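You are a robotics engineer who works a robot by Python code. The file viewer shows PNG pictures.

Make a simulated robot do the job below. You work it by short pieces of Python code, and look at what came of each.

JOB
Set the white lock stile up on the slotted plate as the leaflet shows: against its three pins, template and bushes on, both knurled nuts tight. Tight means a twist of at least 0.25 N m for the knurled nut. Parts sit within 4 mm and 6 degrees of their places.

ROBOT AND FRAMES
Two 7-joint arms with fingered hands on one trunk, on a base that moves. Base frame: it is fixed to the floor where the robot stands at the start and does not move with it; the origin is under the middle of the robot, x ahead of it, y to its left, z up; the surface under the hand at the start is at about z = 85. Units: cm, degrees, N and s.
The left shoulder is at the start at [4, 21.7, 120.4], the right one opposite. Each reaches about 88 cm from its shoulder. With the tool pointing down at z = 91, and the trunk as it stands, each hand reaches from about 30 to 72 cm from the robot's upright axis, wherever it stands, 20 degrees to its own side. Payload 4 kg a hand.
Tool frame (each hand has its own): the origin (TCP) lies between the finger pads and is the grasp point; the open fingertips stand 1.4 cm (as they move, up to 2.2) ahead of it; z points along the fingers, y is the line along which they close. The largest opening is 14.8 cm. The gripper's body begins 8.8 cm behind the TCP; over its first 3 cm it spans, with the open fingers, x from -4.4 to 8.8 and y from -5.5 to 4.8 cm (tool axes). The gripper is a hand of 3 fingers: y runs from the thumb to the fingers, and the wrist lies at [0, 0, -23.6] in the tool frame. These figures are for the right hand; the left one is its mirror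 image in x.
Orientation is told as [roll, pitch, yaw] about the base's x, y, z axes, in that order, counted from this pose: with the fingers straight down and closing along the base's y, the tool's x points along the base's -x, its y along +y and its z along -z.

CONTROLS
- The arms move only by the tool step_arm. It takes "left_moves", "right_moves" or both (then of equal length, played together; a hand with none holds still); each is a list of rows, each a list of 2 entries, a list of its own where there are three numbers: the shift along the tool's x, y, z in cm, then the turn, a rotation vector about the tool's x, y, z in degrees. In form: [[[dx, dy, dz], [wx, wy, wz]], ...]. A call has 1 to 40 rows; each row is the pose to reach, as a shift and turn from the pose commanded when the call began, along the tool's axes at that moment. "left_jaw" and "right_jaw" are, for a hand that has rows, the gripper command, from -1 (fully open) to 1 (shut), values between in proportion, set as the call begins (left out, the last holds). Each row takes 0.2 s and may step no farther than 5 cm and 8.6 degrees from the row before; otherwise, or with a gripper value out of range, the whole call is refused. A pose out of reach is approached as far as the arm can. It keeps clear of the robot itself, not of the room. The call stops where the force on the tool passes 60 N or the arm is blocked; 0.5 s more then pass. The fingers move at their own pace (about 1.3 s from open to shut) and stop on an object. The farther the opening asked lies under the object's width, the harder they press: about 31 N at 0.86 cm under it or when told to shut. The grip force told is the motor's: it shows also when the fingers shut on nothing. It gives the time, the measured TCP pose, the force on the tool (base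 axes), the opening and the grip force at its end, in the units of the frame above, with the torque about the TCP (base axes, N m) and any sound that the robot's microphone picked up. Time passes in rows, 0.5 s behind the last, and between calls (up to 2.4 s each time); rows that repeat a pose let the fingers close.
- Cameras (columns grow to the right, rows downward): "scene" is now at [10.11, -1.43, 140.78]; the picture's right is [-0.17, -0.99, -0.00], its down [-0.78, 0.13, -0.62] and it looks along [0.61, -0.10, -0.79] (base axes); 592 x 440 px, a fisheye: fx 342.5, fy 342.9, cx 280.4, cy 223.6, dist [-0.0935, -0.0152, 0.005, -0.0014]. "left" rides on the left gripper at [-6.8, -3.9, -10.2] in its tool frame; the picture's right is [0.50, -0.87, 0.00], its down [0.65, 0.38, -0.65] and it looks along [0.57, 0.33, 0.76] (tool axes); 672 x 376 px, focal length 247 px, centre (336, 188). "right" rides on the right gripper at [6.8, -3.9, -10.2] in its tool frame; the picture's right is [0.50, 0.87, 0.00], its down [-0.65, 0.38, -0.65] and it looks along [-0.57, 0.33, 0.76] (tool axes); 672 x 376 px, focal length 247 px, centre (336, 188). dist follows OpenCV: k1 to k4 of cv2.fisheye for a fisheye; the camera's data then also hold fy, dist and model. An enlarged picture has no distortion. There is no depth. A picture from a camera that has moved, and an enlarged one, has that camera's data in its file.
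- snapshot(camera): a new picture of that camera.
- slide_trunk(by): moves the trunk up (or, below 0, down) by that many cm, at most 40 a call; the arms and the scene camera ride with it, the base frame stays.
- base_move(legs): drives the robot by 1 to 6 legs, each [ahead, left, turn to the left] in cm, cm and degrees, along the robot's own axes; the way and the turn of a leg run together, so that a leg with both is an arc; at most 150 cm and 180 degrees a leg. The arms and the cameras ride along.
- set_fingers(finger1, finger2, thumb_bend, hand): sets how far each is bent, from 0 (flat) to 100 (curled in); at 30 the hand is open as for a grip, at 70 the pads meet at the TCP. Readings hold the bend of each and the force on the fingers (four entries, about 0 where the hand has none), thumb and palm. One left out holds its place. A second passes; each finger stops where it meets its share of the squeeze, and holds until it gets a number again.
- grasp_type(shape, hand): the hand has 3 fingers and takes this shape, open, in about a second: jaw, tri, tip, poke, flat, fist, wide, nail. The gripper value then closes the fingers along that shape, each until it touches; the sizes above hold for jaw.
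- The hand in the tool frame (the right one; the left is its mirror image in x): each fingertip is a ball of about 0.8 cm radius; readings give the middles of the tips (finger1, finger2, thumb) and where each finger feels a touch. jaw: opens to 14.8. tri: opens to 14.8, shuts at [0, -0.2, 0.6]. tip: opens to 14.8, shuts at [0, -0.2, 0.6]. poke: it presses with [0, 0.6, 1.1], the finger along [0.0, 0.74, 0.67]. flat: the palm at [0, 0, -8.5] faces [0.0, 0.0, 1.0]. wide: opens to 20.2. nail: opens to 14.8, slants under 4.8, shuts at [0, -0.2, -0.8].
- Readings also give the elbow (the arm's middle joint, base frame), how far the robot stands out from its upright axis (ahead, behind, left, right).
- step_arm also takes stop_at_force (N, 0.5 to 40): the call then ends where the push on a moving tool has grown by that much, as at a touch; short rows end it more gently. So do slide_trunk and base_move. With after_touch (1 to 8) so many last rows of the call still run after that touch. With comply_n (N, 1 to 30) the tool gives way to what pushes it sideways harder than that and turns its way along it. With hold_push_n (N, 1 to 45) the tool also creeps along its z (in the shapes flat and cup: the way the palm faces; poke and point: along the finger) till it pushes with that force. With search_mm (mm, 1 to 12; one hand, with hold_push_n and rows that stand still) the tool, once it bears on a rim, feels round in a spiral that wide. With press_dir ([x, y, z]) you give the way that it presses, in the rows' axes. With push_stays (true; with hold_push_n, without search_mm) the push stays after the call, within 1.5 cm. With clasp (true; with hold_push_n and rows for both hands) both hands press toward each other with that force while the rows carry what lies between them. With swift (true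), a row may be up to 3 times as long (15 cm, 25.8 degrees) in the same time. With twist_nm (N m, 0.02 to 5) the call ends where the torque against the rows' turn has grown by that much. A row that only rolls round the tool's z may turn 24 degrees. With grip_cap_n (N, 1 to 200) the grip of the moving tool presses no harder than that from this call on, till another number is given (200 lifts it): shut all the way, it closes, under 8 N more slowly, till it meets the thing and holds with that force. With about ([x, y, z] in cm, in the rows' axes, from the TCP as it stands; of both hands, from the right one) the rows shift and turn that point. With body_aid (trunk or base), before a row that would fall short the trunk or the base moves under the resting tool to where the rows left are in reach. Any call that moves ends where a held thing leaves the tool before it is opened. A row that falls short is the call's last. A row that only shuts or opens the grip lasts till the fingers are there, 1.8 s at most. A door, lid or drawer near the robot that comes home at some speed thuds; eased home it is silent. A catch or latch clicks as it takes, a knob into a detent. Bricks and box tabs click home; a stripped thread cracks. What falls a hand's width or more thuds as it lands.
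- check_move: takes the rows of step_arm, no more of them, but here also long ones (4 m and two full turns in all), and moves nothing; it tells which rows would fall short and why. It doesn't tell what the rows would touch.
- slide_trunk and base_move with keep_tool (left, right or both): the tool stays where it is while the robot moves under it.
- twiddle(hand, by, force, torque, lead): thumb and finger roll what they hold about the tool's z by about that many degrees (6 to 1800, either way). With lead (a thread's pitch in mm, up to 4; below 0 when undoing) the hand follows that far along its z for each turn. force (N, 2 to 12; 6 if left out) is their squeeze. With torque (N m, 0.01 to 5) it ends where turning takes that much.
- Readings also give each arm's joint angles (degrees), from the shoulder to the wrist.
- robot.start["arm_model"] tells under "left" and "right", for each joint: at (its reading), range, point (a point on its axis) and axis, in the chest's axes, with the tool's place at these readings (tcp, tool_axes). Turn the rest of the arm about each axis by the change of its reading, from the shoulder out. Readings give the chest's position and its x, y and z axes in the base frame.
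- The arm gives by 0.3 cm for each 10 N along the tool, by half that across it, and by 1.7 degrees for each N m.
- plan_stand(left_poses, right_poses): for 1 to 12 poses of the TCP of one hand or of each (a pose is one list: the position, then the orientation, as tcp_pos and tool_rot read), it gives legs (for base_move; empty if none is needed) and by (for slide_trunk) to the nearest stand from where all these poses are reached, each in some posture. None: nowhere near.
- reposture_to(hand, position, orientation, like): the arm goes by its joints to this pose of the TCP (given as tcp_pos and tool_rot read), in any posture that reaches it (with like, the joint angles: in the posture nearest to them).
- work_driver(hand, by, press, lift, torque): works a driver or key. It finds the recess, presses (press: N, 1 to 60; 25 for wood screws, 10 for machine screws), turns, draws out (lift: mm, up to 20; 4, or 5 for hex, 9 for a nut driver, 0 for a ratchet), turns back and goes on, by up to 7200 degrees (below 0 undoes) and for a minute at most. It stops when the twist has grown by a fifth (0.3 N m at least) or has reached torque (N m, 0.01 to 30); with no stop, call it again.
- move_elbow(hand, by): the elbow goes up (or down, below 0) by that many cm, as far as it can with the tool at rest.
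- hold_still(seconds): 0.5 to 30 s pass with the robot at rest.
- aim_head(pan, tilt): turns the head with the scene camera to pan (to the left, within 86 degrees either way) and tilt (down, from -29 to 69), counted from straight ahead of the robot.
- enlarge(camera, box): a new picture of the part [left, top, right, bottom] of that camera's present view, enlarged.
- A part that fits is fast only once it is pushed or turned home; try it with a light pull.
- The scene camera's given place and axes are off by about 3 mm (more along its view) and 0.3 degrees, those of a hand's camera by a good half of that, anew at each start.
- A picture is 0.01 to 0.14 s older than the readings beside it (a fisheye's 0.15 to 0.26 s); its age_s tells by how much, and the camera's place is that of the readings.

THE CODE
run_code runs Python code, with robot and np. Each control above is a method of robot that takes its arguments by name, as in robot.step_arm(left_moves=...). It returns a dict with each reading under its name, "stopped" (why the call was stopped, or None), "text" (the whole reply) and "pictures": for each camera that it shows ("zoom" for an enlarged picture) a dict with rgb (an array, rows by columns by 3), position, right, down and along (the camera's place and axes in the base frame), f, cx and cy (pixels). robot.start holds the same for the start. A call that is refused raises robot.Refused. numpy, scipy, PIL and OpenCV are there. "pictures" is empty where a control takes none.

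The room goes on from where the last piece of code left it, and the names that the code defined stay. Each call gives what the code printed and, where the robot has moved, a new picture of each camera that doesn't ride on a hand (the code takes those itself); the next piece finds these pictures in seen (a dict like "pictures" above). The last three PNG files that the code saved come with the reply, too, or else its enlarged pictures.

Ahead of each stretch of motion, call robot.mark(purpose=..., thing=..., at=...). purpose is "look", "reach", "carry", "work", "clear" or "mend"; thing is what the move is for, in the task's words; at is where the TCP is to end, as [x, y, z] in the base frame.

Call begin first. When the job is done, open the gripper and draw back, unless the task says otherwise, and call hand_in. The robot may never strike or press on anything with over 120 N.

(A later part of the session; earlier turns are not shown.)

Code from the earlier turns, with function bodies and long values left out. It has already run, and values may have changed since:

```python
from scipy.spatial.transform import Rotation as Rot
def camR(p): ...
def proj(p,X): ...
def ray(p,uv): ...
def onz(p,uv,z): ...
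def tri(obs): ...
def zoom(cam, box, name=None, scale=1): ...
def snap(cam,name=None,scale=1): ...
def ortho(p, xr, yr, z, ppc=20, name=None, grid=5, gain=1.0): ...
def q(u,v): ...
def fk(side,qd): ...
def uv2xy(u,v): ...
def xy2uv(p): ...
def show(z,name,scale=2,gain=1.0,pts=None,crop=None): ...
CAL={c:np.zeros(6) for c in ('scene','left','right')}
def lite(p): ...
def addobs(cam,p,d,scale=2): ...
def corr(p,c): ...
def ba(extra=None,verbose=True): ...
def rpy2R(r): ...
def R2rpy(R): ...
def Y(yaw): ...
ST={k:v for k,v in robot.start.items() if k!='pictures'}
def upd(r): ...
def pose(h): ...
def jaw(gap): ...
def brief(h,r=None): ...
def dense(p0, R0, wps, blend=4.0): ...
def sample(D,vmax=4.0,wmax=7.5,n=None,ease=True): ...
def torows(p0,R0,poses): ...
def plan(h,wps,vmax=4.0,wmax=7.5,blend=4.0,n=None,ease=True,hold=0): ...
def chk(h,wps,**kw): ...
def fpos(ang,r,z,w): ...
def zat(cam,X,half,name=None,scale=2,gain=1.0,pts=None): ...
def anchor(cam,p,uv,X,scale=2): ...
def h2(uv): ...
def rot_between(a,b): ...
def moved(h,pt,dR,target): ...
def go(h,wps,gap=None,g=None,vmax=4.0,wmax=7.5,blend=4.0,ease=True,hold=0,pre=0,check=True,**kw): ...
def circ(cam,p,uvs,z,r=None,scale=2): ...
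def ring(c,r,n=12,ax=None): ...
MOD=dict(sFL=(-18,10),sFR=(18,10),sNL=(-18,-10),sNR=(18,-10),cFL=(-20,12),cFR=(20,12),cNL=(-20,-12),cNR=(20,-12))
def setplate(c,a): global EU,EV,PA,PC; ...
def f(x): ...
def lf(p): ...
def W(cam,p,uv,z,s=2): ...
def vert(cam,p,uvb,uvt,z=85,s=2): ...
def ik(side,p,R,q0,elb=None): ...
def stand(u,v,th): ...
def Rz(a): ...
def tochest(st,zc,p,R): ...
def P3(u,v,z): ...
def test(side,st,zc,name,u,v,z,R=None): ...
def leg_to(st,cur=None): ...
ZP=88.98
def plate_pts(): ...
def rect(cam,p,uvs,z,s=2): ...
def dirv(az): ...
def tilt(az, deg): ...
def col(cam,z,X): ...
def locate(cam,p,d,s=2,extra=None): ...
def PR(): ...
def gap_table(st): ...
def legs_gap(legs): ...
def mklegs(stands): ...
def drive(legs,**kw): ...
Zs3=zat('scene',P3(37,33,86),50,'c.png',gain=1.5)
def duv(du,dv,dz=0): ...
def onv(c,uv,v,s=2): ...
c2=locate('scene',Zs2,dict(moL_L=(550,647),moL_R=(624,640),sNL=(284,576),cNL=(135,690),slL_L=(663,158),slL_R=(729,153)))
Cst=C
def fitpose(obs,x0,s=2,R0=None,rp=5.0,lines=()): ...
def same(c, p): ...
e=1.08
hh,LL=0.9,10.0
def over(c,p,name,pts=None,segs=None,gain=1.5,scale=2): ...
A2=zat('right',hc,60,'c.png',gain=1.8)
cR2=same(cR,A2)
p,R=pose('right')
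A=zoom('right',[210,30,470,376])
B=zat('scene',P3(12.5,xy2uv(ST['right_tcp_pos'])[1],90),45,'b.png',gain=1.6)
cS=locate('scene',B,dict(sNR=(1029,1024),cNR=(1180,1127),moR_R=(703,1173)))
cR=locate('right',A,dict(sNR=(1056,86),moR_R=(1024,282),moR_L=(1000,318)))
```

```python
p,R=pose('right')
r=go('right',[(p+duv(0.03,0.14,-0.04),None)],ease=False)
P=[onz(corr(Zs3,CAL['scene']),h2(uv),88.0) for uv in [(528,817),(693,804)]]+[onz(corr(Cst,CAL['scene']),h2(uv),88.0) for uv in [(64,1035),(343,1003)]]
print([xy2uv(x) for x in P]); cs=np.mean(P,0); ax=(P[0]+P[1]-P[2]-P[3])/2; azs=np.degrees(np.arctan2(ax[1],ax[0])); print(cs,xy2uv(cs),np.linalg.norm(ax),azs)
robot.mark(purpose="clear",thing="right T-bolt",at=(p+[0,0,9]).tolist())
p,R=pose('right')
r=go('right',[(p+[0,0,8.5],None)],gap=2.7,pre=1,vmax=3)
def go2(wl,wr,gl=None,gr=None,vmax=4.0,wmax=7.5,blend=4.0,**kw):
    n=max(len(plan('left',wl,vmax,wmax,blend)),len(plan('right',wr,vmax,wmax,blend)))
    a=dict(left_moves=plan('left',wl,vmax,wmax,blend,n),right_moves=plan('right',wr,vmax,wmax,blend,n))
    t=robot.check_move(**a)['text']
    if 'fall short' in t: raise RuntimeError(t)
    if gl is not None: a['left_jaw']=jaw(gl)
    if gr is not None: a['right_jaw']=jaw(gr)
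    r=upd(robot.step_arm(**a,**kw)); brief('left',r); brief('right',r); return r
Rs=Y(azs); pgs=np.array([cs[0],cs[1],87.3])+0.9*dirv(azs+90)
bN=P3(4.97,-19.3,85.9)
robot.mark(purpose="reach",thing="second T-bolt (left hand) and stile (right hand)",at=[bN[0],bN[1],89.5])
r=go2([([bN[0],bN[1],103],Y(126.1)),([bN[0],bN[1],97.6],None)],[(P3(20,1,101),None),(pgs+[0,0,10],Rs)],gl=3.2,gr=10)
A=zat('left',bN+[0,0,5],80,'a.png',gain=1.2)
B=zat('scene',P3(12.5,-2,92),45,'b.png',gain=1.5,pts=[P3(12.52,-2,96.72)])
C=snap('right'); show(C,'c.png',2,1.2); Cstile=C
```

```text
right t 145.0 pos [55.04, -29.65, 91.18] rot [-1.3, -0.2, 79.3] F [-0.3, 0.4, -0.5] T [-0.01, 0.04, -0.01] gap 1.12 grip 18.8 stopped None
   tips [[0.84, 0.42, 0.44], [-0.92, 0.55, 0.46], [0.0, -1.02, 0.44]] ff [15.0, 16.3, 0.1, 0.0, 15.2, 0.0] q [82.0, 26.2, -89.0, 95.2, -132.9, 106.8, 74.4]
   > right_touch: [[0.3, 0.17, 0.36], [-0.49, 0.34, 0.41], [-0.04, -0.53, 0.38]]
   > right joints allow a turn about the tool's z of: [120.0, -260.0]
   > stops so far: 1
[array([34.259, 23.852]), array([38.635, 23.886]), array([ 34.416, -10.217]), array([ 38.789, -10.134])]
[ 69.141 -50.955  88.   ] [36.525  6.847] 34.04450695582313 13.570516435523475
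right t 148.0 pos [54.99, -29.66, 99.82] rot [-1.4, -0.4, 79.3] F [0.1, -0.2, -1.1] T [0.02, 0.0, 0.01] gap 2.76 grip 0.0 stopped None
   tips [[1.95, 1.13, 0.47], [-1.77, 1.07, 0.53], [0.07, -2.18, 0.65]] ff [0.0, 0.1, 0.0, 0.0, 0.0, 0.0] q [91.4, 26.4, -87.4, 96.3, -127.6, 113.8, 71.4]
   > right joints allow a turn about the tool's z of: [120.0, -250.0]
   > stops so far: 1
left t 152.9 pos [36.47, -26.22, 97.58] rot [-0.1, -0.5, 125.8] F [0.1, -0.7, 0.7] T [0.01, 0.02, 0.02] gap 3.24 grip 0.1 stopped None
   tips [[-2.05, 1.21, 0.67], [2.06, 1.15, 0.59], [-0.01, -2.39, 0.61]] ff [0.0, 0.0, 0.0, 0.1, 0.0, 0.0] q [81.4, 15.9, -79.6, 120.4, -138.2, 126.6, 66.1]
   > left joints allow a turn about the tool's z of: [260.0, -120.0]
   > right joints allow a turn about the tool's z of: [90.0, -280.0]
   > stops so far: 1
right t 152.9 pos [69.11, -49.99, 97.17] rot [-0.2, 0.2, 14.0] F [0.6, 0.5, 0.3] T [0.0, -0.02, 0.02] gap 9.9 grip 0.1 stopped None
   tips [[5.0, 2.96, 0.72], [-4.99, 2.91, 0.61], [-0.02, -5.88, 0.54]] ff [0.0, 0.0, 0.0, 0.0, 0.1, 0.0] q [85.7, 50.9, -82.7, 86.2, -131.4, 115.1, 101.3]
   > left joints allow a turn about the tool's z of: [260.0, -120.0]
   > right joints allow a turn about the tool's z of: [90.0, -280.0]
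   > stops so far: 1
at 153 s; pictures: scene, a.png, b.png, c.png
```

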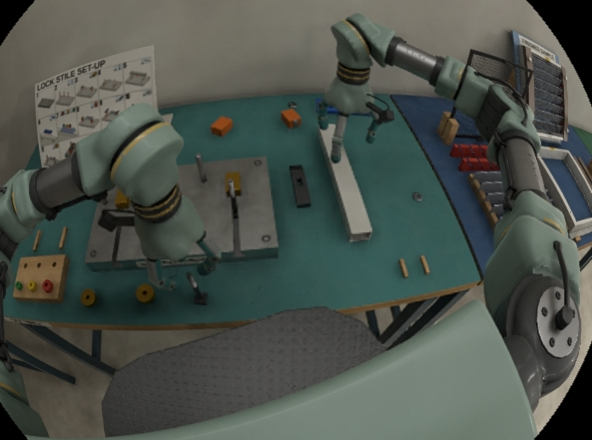

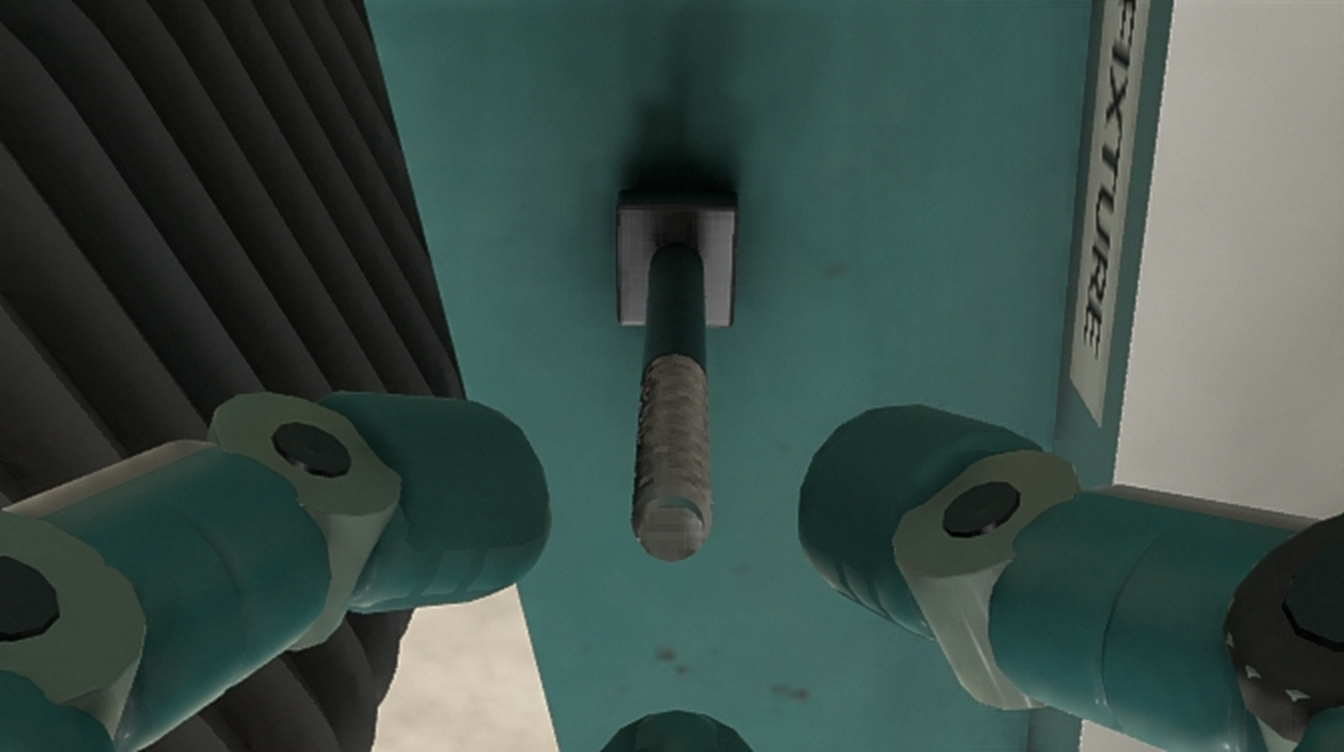

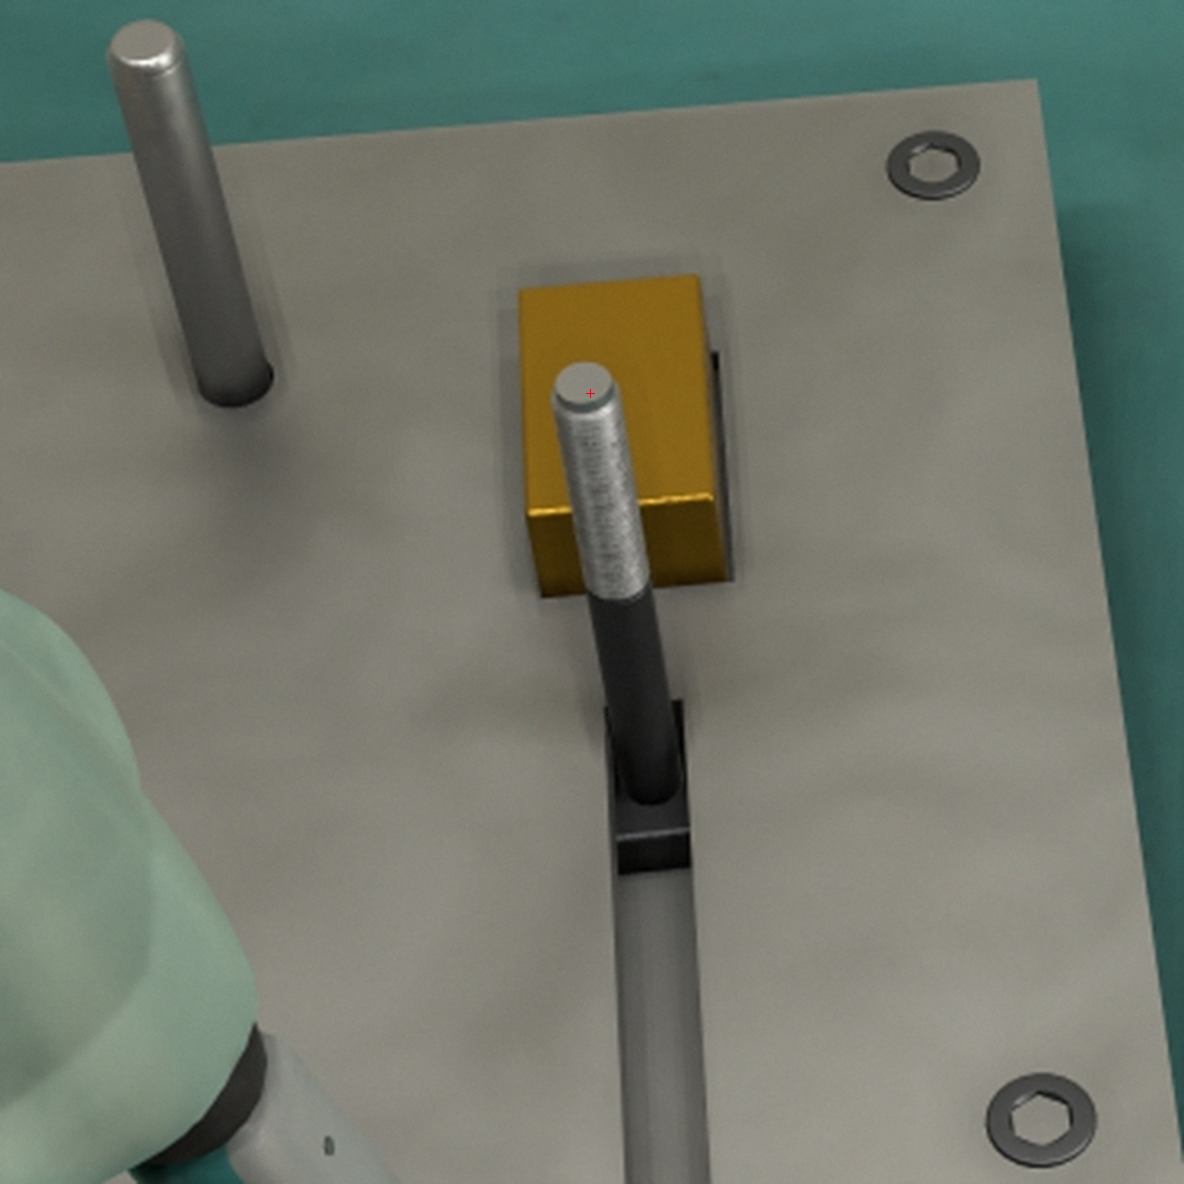

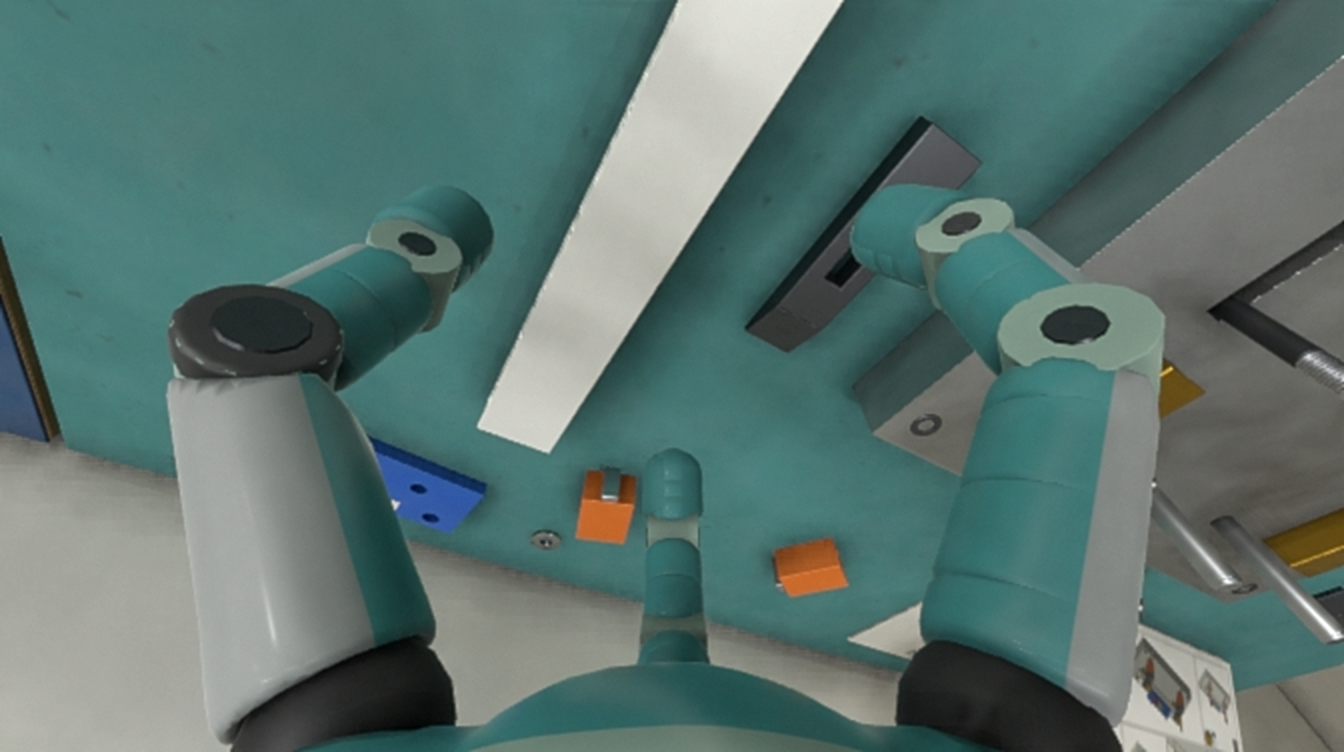

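```python
c_,a_=rect('left',A,[(617,206),(619,324),(734,326),(739,207)],85.88)
t=onz(corr(A,CAL['left']),h2((672,534)),95.0); print(t,bN)
g=(c_+t+bN)/3; Rg=Y(126.1); g=g-Rg@np.array([0,-0.05,0])
robot.mark(purpose="reach",thing="second T-bolt",at=[g[0],g[1],89.5])
r=go('left',[([g[0],g[1],95],Rg),([g[0],g[1],89.6],None)],vmax=2,blend=1)
A0=zoom('left',[220,40,460,260]); show(A0,'a.png',2,1.3)
c=col('left',A0,[g[0],g[1],93.5]); print(c)
if c[0]>c[2]*0.85:
    r=go('left',[],gap=0.6,pre=2)
A1=zoom('left',[220,40,460,260]); show(A1,'b.png',2,1.3)
```

```text
rect c [ 36.429 -26.37   85.88 ] [  5.069 -19.328] len 2.15 az 5.4 wid 2.11 az -84.9
[ 36.439 -26.449  95.   ] [ 36.433 -26.267  85.9  ]
left t 154.6 pos [36.44, -26.48, 89.52] rot [0.0, 0.2, 126.3] F [-0.2, 0.3, -0.8] T [-0.04, -0.01, -0.04] gap 3.24 grip 0.1 stopped None
   tips [[-2.05, 1.21, 0.67], [2.06, 1.15, 0.59], [-0.01, -2.39, 0.61]] ff [0.1, 0.0, 0.1, 0.0, 0.1, 0.1] q [72.9, 16.7, -85.9, 119.0, -145.9, 119.5, 68.2]
   > left joints allow a turn about the tool's z of: [270.0, -120.0]
   > stops so far: 1
[68.245 69.51  66.   ]
left t 156.0 pos [36.44, -26.46, 89.51] rot [0.0, 0.2, 126.3] F [-0.5, 0.1, -0.3] T [0.0, -0.03, 0.0] gap 1.12 grip 16.4 stopped None
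   tips [[-0.84, 0.47, 0.43], [0.76, 0.48, 0.44], [0.04, -1.1, 0.45]] ff [14.0, 13.8, 0.0, 0.1, 14.7, 0.0] q [72.9, 16.7, -85.9, 119.0, -145.9, 119.4, 68.1]
   > left_mean force: [-0.05, -0.01, 0.13]
   > left_touch: [[-0.41, 0.28, 0.41], [0.48, 0.14, 0.35], [0.03, -0.68, 0.44]]
   > left joints allow a turn about the tool's z of: [270.0, -120.0]
   > stops so far: 1
at 156 s; pictures: scene, a.png, b.png
```

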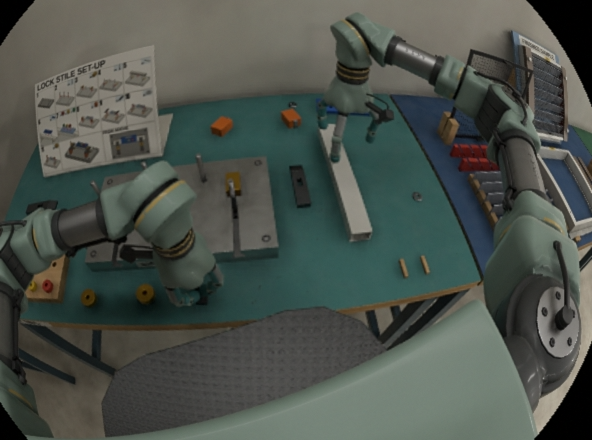

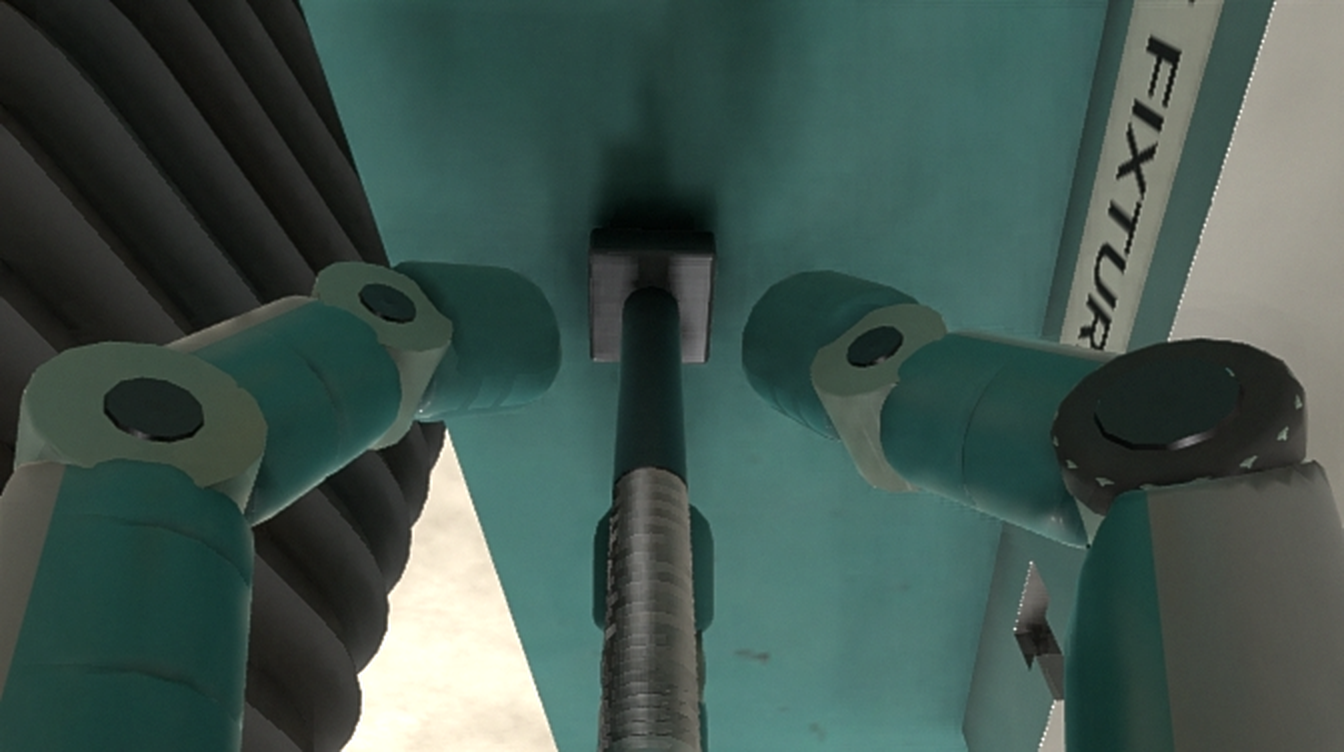

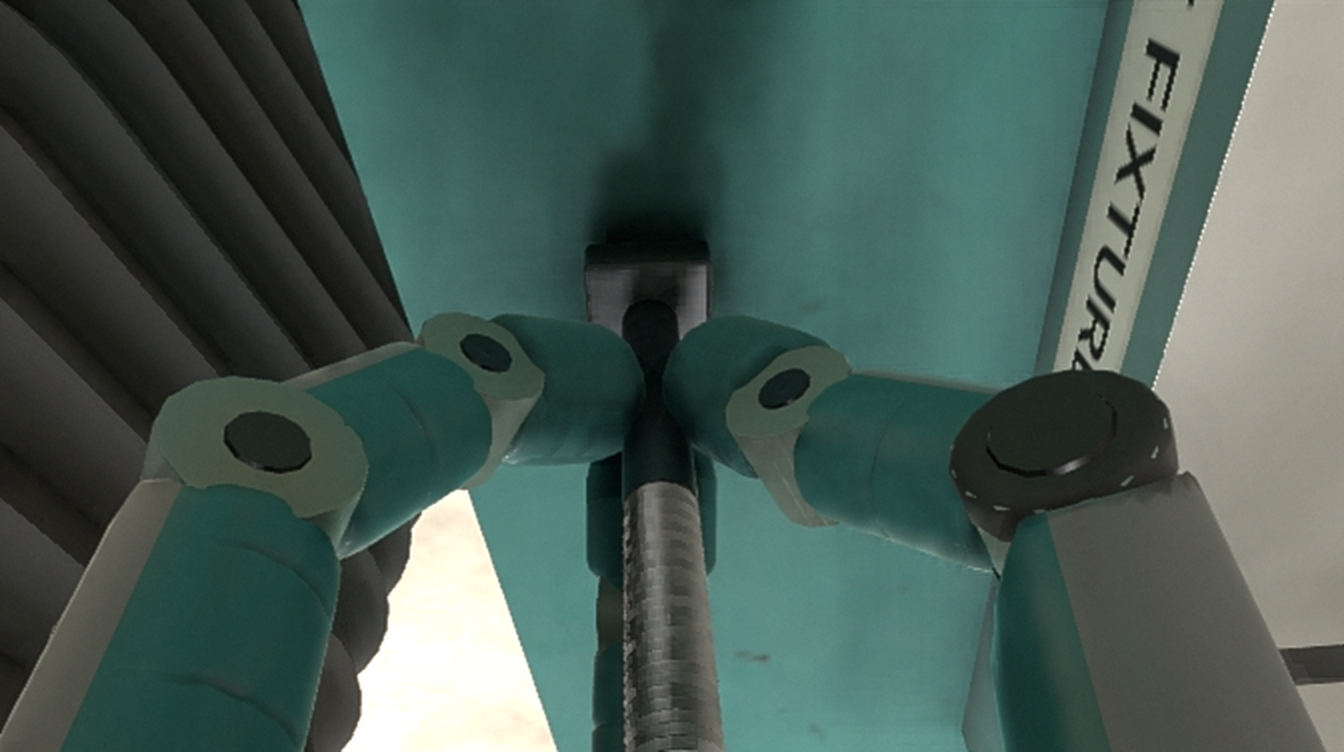

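```python
robot.mark(purpose="carry",thing="second T-bolt",at=P3(-12.52,-2,91.3).tolist())
p,R=pose('left')
Rn=Rz(3.6)@R
r=go('left',[(p+[0,0,4],None),(P3(-12.52,-15.2,93.5),Rn),(P3(-12.52,-15,91.5),None),(P3(-12.52,-13.9,91.3),None)],vmax=3,blend=2)
hc=P3(-12.52,-13.9,87.3)
A=zoom('left',[210,0,470,346]); show(A,'a.png',2,1.3)
B=zat('scene',hc+[0,0,1.5],40,'b.png',gain=1.7)
A2=zat('left',hc,60,'c.png',gain=1.6)
```

```text
left t 158.7 pos [37.63, -7.95, 91.31] rot [0.0, 0.3, 130.0] F [-0.8, -0.1, -1.0] T [0.04, 0.01, -0.02] gap 1.09 grip 17.8 stopped None
   tips [[-0.92, 0.52, 0.35], [0.82, 0.4, 0.44], [0.04, -1.1, 0.45]] ff [13.8, 13.9, 0.0, 0.0, 16.2, 0.2] q [75.5, 38.8, -82.0, 109.6, -138.2, 112.8, 44.3]
   > left_touch: [[-0.4, 0.19, 0.39], [0.39, 0.06, 0.26], [0.05, -0.58, 0.49]]
   > left joints allow a turn about the tool's z of: [230.0, -150.0]
   > stops so far: 1
at 159 s; pictures: scene, a.png, b.png, c.png
```

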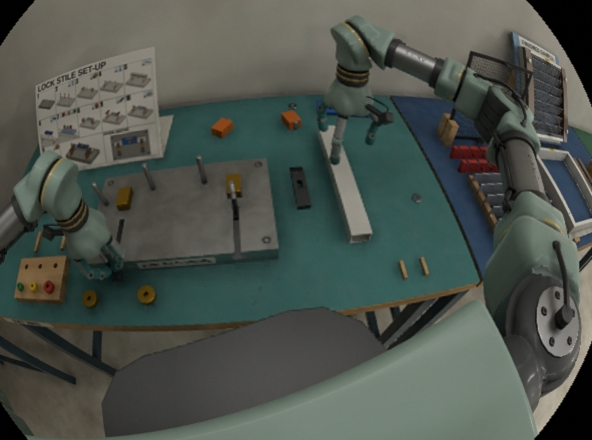

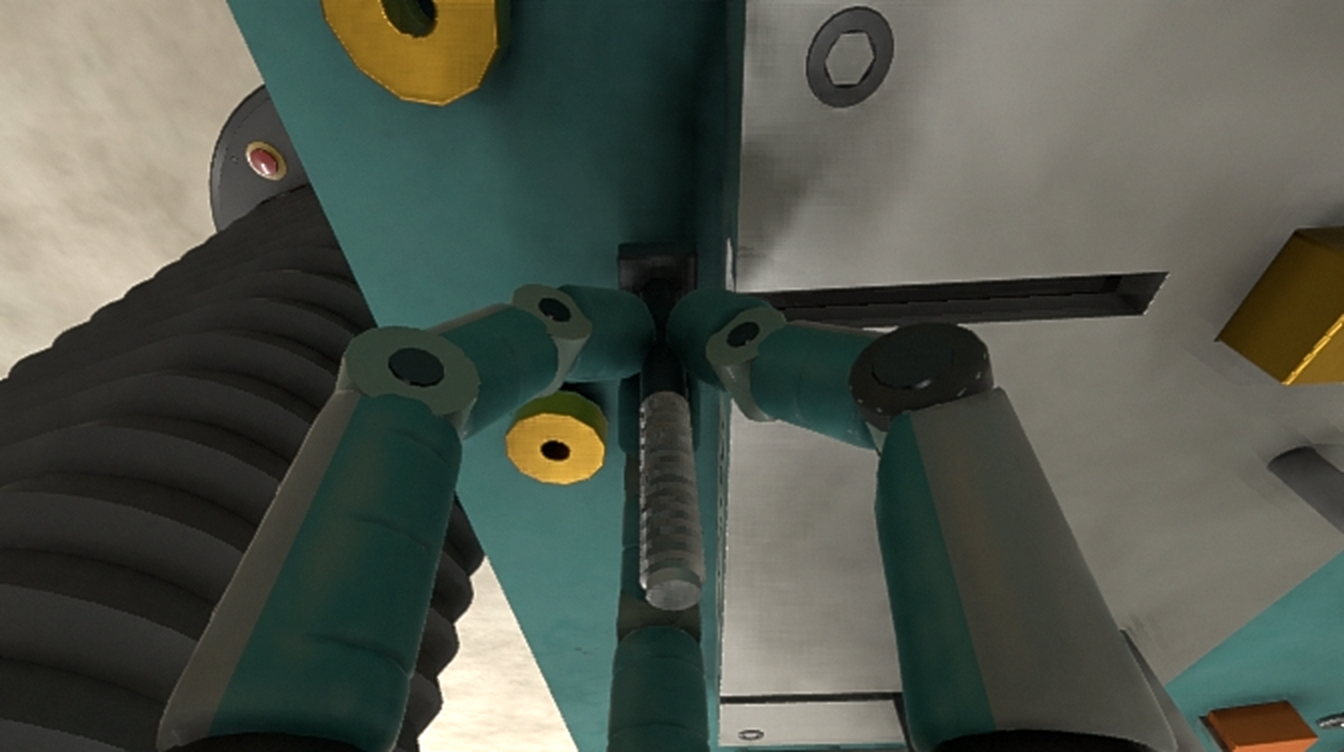

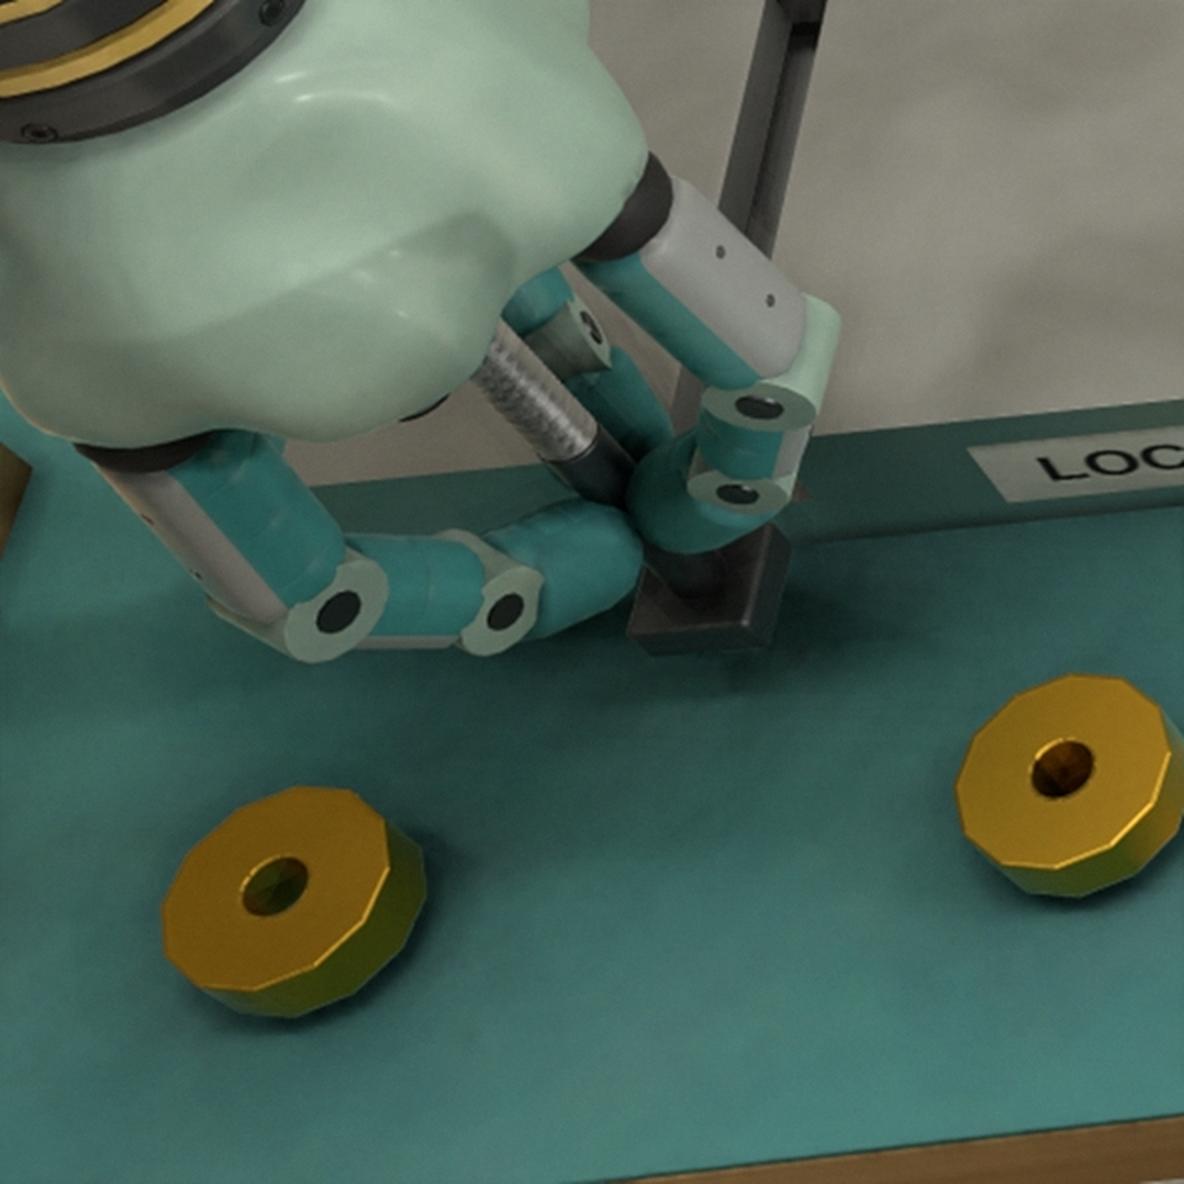

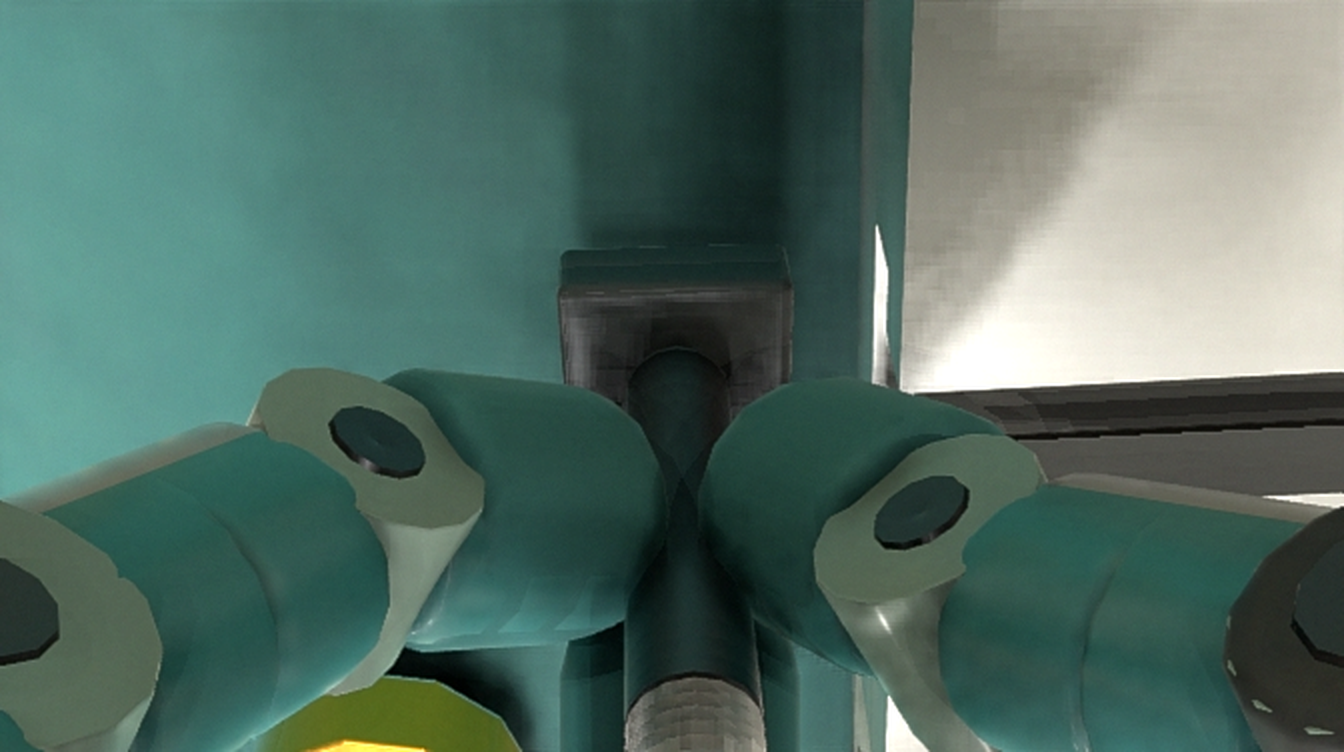

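```python
cL=locate('left',A,dict(slL_L=(1169,271),slL_R=(1143,315),sNL=(850,57),moL_L=(738,291)))
cL2=same(cL,A2); print(proj(cL2,[P3(-13.72,-12,86.72),P3(*MOD['moL_L'],ZP)])*2)
lab=onv(c2,(872,645),-12)
cS=locate('scene',B,{},extra=[(P3(-11.30,-12,86.74),(811,497)),(P3(lab[0],-12,lab[1]),(966,448)),(P3(-5.988,-18.027,86.6),(1063,768)),(P3(-19.428,-18.66,86.6),(274,886))])
X,Rk=fitpose([(cL2,(-e,-e,.02),(564,251)),(cL2,(-e,e,.02),(783,244)),(cL2,(-e,-e,hh-.02),(560,290)),(cL2,(-e,e,hh-.02),(790,281)),(cL,(0,0,LL),(673,596)),
 (cS,(-e,-e,hh-.02),(627,635)),(cS,(e,-e,hh-.02),(745,624)),(cS,(e,e,hh-.02),(772,523)),(cS,(-e,-e,.02),(650,655)),(cS,(e,-e,.02),(767,646)),(cS,(e,e,.02),(792,545))],hc,lines=[(cS,(0,0,0),(0,0,1),(490,352))])
```

```text
locate left [-0.16  0.07 -0.02  0.01  0.1  -0.21] res 0.042
[[879.059 218.709]
 [901.208 389.304]]
  locate scene [-0.09  0.01  0.08 -0.    0.05  0.01] res 0.056
  fit uv [-12.544 -14.047] z 86.9 rot(u,v,z) [-1.59 -0.38 -2.21] res [0.05 0.01 0.04 0.02 0.08 0.04 0.03 0.07 0.06 0.01 0.06 0.05]
at 159 s; pictures: none, as the robot has not moved
```

```python
dR=Rot.from_rotvec(np.radians(PR()@np.array([1.6,0.3,1.5]))).as_matrix()
pn,Rn=moved('left',X,dR,P3(-12.52,-13.45,86.80))
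r=go('left',[(pn,Rn)],vmax=0.4,wmax=1.2)
A=zoom('left',[210,0,470,346]); show(A,'a.png',2,1.3)
B=zat('scene',hc+[0,0,1.5],40,'b.png',gain=2.0)
A2=zat('left',hc,60,'c.png',gain=1.8)
B3=zat('scene',P3(-8,-8,89),80)
```

```text
left t 159.9 pos [38.17, -7.94, 91.06] rot [-1.4, 0.5, 131.7] F [-0.2, -0.1, -0.5] T [0.03, -0.01, 0.03] gap 1.09 grip 17.8 stopped None
   tips [[-0.92, 0.52, 0.35], [0.82, 0.4, 0.44], [0.04, -1.1, 0.45]] ff [13.9, 13.8, 0.0, 0.0, 16.3, 0.2] q [75.1, 38.7, -81.7, 109.9, -139.7, 112.3, 46.5]
   > left_touch: [[-0.44, 0.26, 0.38], [0.38, 0.12, 0.37], [-0.02, -0.6, 0.44]]
   > left joints allow a turn about the tool's z of: [240.0, -140.0]
   > stops so far: 1
at 160 s; pictures: scene, a.png, b.png, c.png
```

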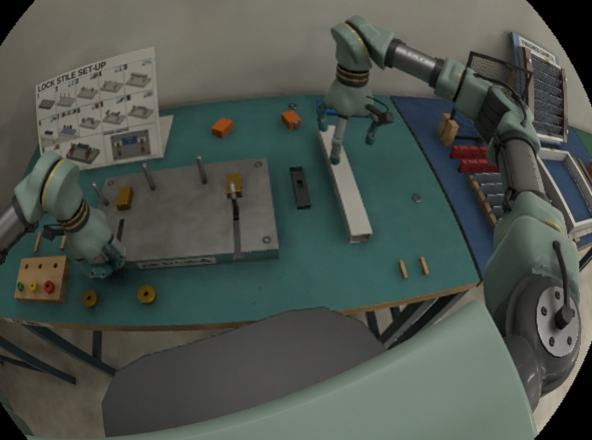

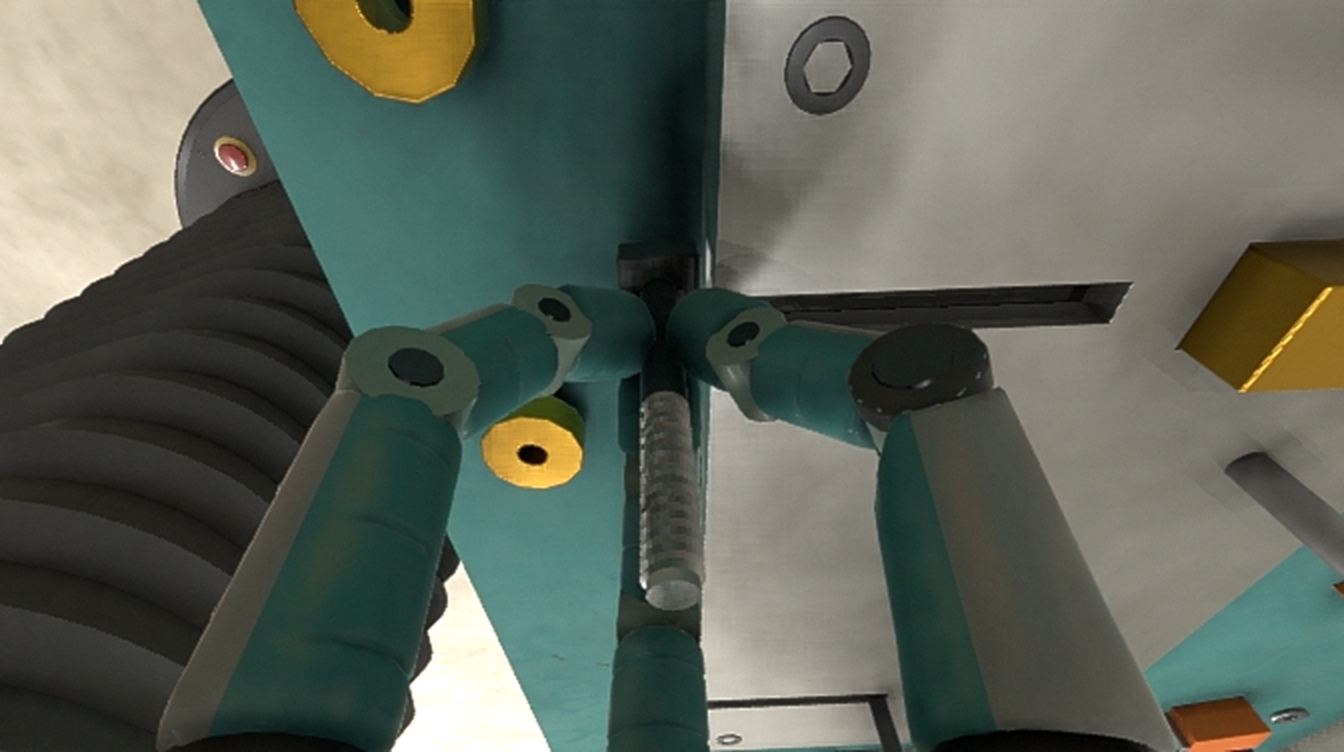

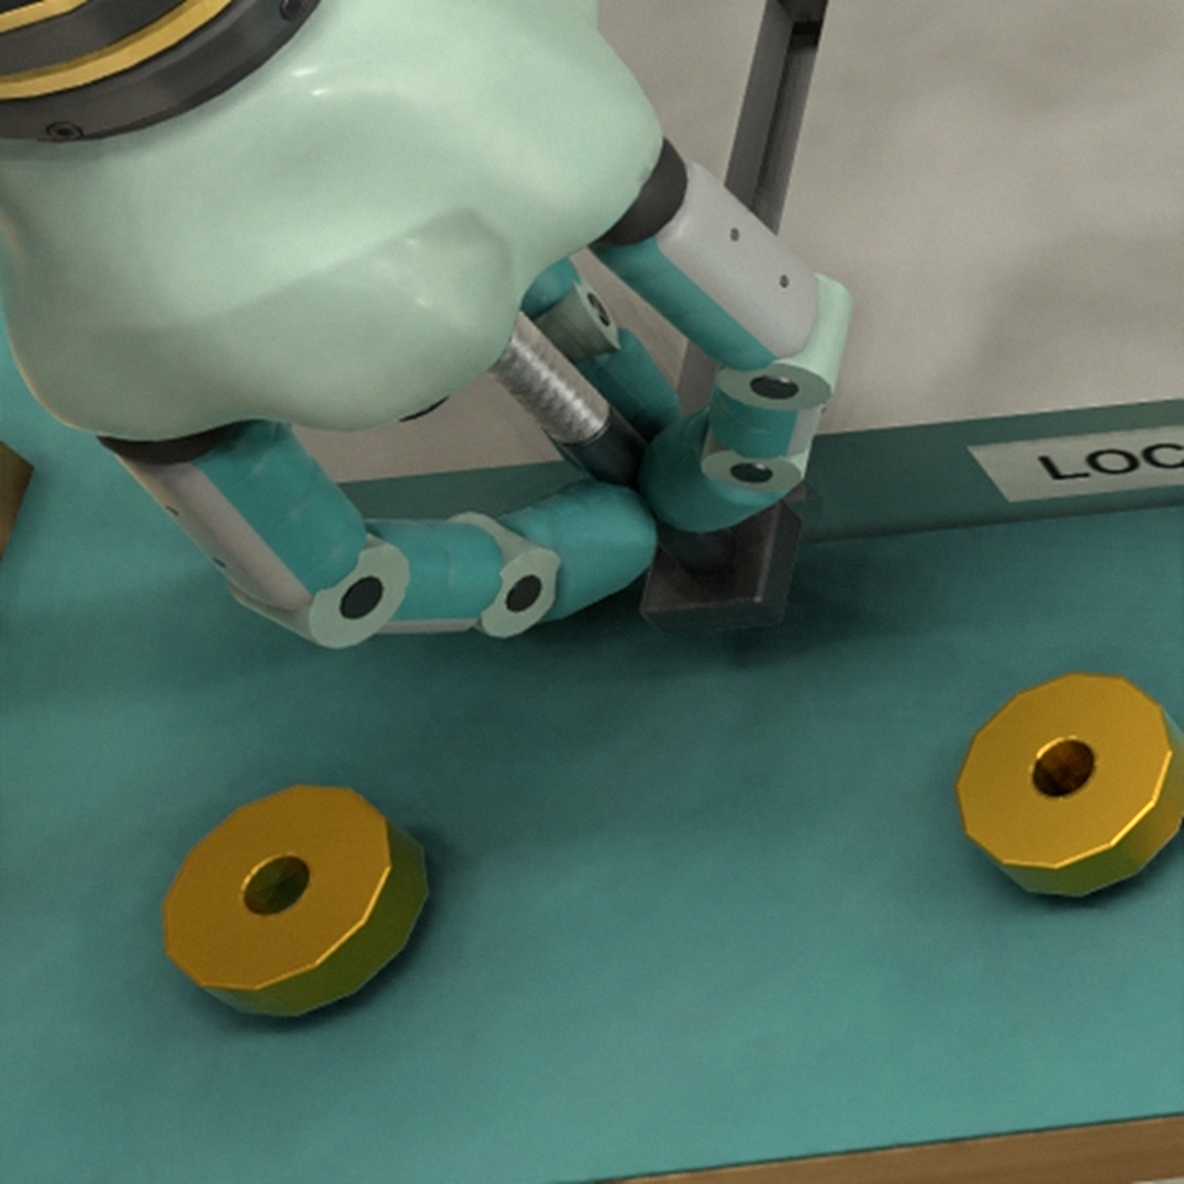

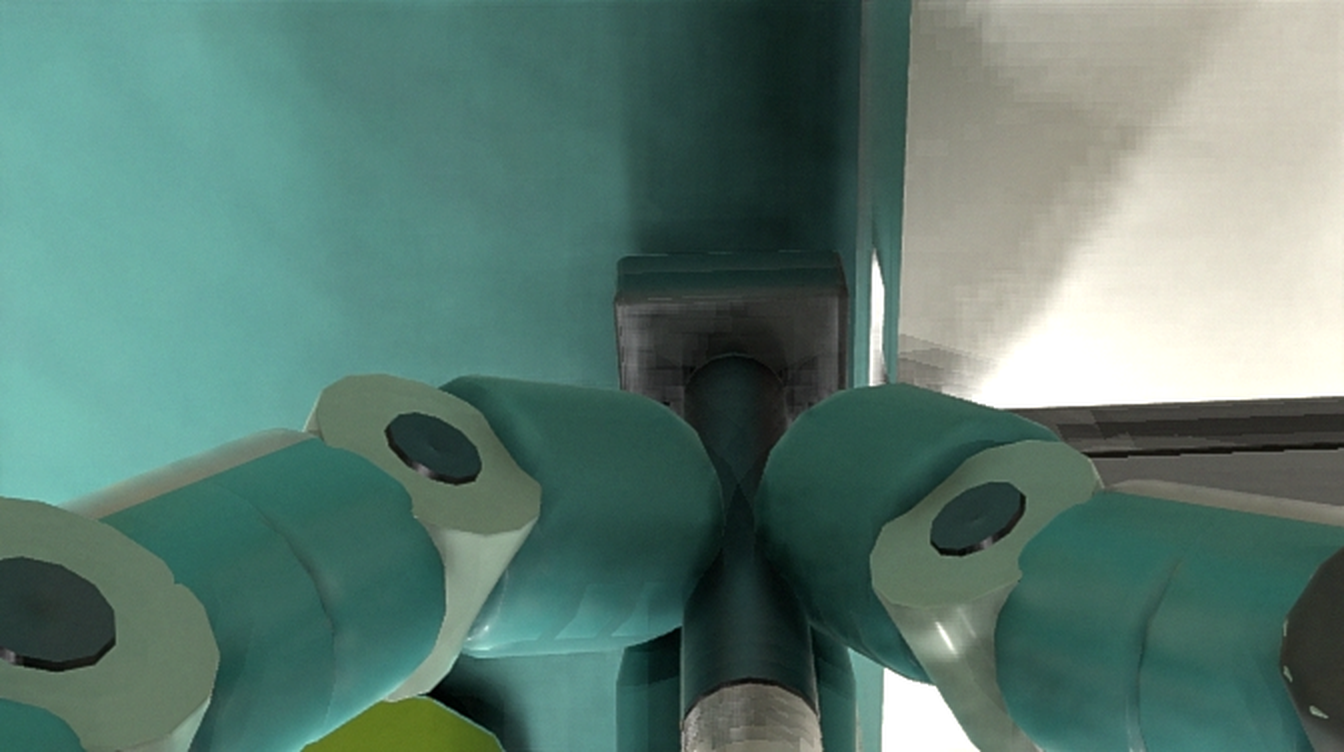

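```python
cL=locate('left',A,dict(slL_L=(1134,282),slL_R=(1110,323),sNL=(827.5,65),sNR=(729,740)))
cL2=same(cL,A2); print(proj(cL2,[P3(-13.72,-12,86.72)])*2)
cS=locate('scene',B,{},extra=[(P3(-11.30,-12,86.74),(812,497)),(P3(lab[0],-12,lab[1]),(967,447)),(P3(-5.988,-18.027,86.6),(1064,767)),(P3(-19.428,-18.66,86.6),(275,884))])
X,Rk=fitpose([(cL2,(-e,-e,.02),(620,258)),(cL2,(-e,e,.02),(839,251)),(cL2,(-e,-e,hh-.02),(616,297)),(cL2,(-e,e,hh-.02),(846,288)),(cL,(0,0,LL),(673,596)),
 (cS,(-e,-e,hh-.02),(641,614)),(cS,(e,-e,hh-.02),(759,600)),(cS,(e,e,hh-.02),(782,501)),(cS,(-e,-e,.02),(664,635)),(cS,(e,-e,.02),(781,622)),(cS,(e,e,.02),(802,522))],hc,lines=[(cS,(0,0,0),(0,0,1),(520,352))])
for a in (-1.1,1.1):
    P=X+Rk@[a,1.1,0]; print(xy2uv(P),P[2].round(2))
print(onv(cS,(812,497),-12), onv(cL2,(874,246),-12))
```

```text
locate left [-0.03 -0.06 -0.02  0.18  0.06 -0.02] res 0.034
[[871.722 240.789]]
  locate scene [-0.09  0.01  0.06  0.01  0.04 -0.02] res 0.057
  fit uv [-12.553 -13.452] z 86.65 rot(u,v,z) [-0.28  0.13 -1.58] res [0.09 0.03 0.08 0.04 0.12 0.06 0.04 0.1  0.09 0.01 0.08 0.07]
[-13.622 -12.322] 86.65
[-11.423 -12.383] 86.65
[-11.35  86.73] [-13.77  86.95]
at 160 s; pictures: none, as the robot has not moved
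```

```python
p,R=pose('left')
r=go('left',[(p+duv(0.01,0.1,0.11),Rz(0.7)@R),(p+duv(0.02,11.5,0.11),None)],vmax=0.45,blend=0.03,ease=False,stop_at_force=3)
print(xy2uv(ST['left_tcp_pos']))
A=zoom('left',[210,0,470,346]); show(A,'a.png',2,1.3)
B=zat('scene',P3(-12.5,xy2uv(ST['left_tcp_pos'])[1]-2,90),45,'b.png',gain=1.8)
```

```text
left t 161.5 pos [39.54, -7.54, 91.3] rot [-1.3, 0.6, 132.1] F [-2.5, -0.7, -0.5] T [-0.01, 0.06, -0.01] gap 1.07 grip 17.4 stopped stopped in row 6 (left hand): the force on the tool changed by as much as was asked; the commanded pose now lies on the row's line, as far along as the tool got
   tips [[-0.88, 0.46, 0.42], [0.79, 0.3, 0.24], [-0.07, -1.18, 0.58]] ff [16.3, 13.1, 0.1, 0.0, 16.0, 0.0] q [75.8, 37.1, -81.8, 106.3, -139.0, 112.1, 45.2]
   > left_touch: [[-0.5, 0.21, 0.51], [0.37, 0.01, 0.45], [0.03, -0.71, 0.46]]
   > left joints allow a turn about the tool's z of: [230.0, -140.0]
   > stops so far: 1
   > stopped in row 6 (left hand): the force on the tool changed by as much as was asked; the commanded pose now lies on the row's line, as far along as the tool got
[-12.539 -11.966]
at 161 s; pictures: scene, a.png, b.png
```

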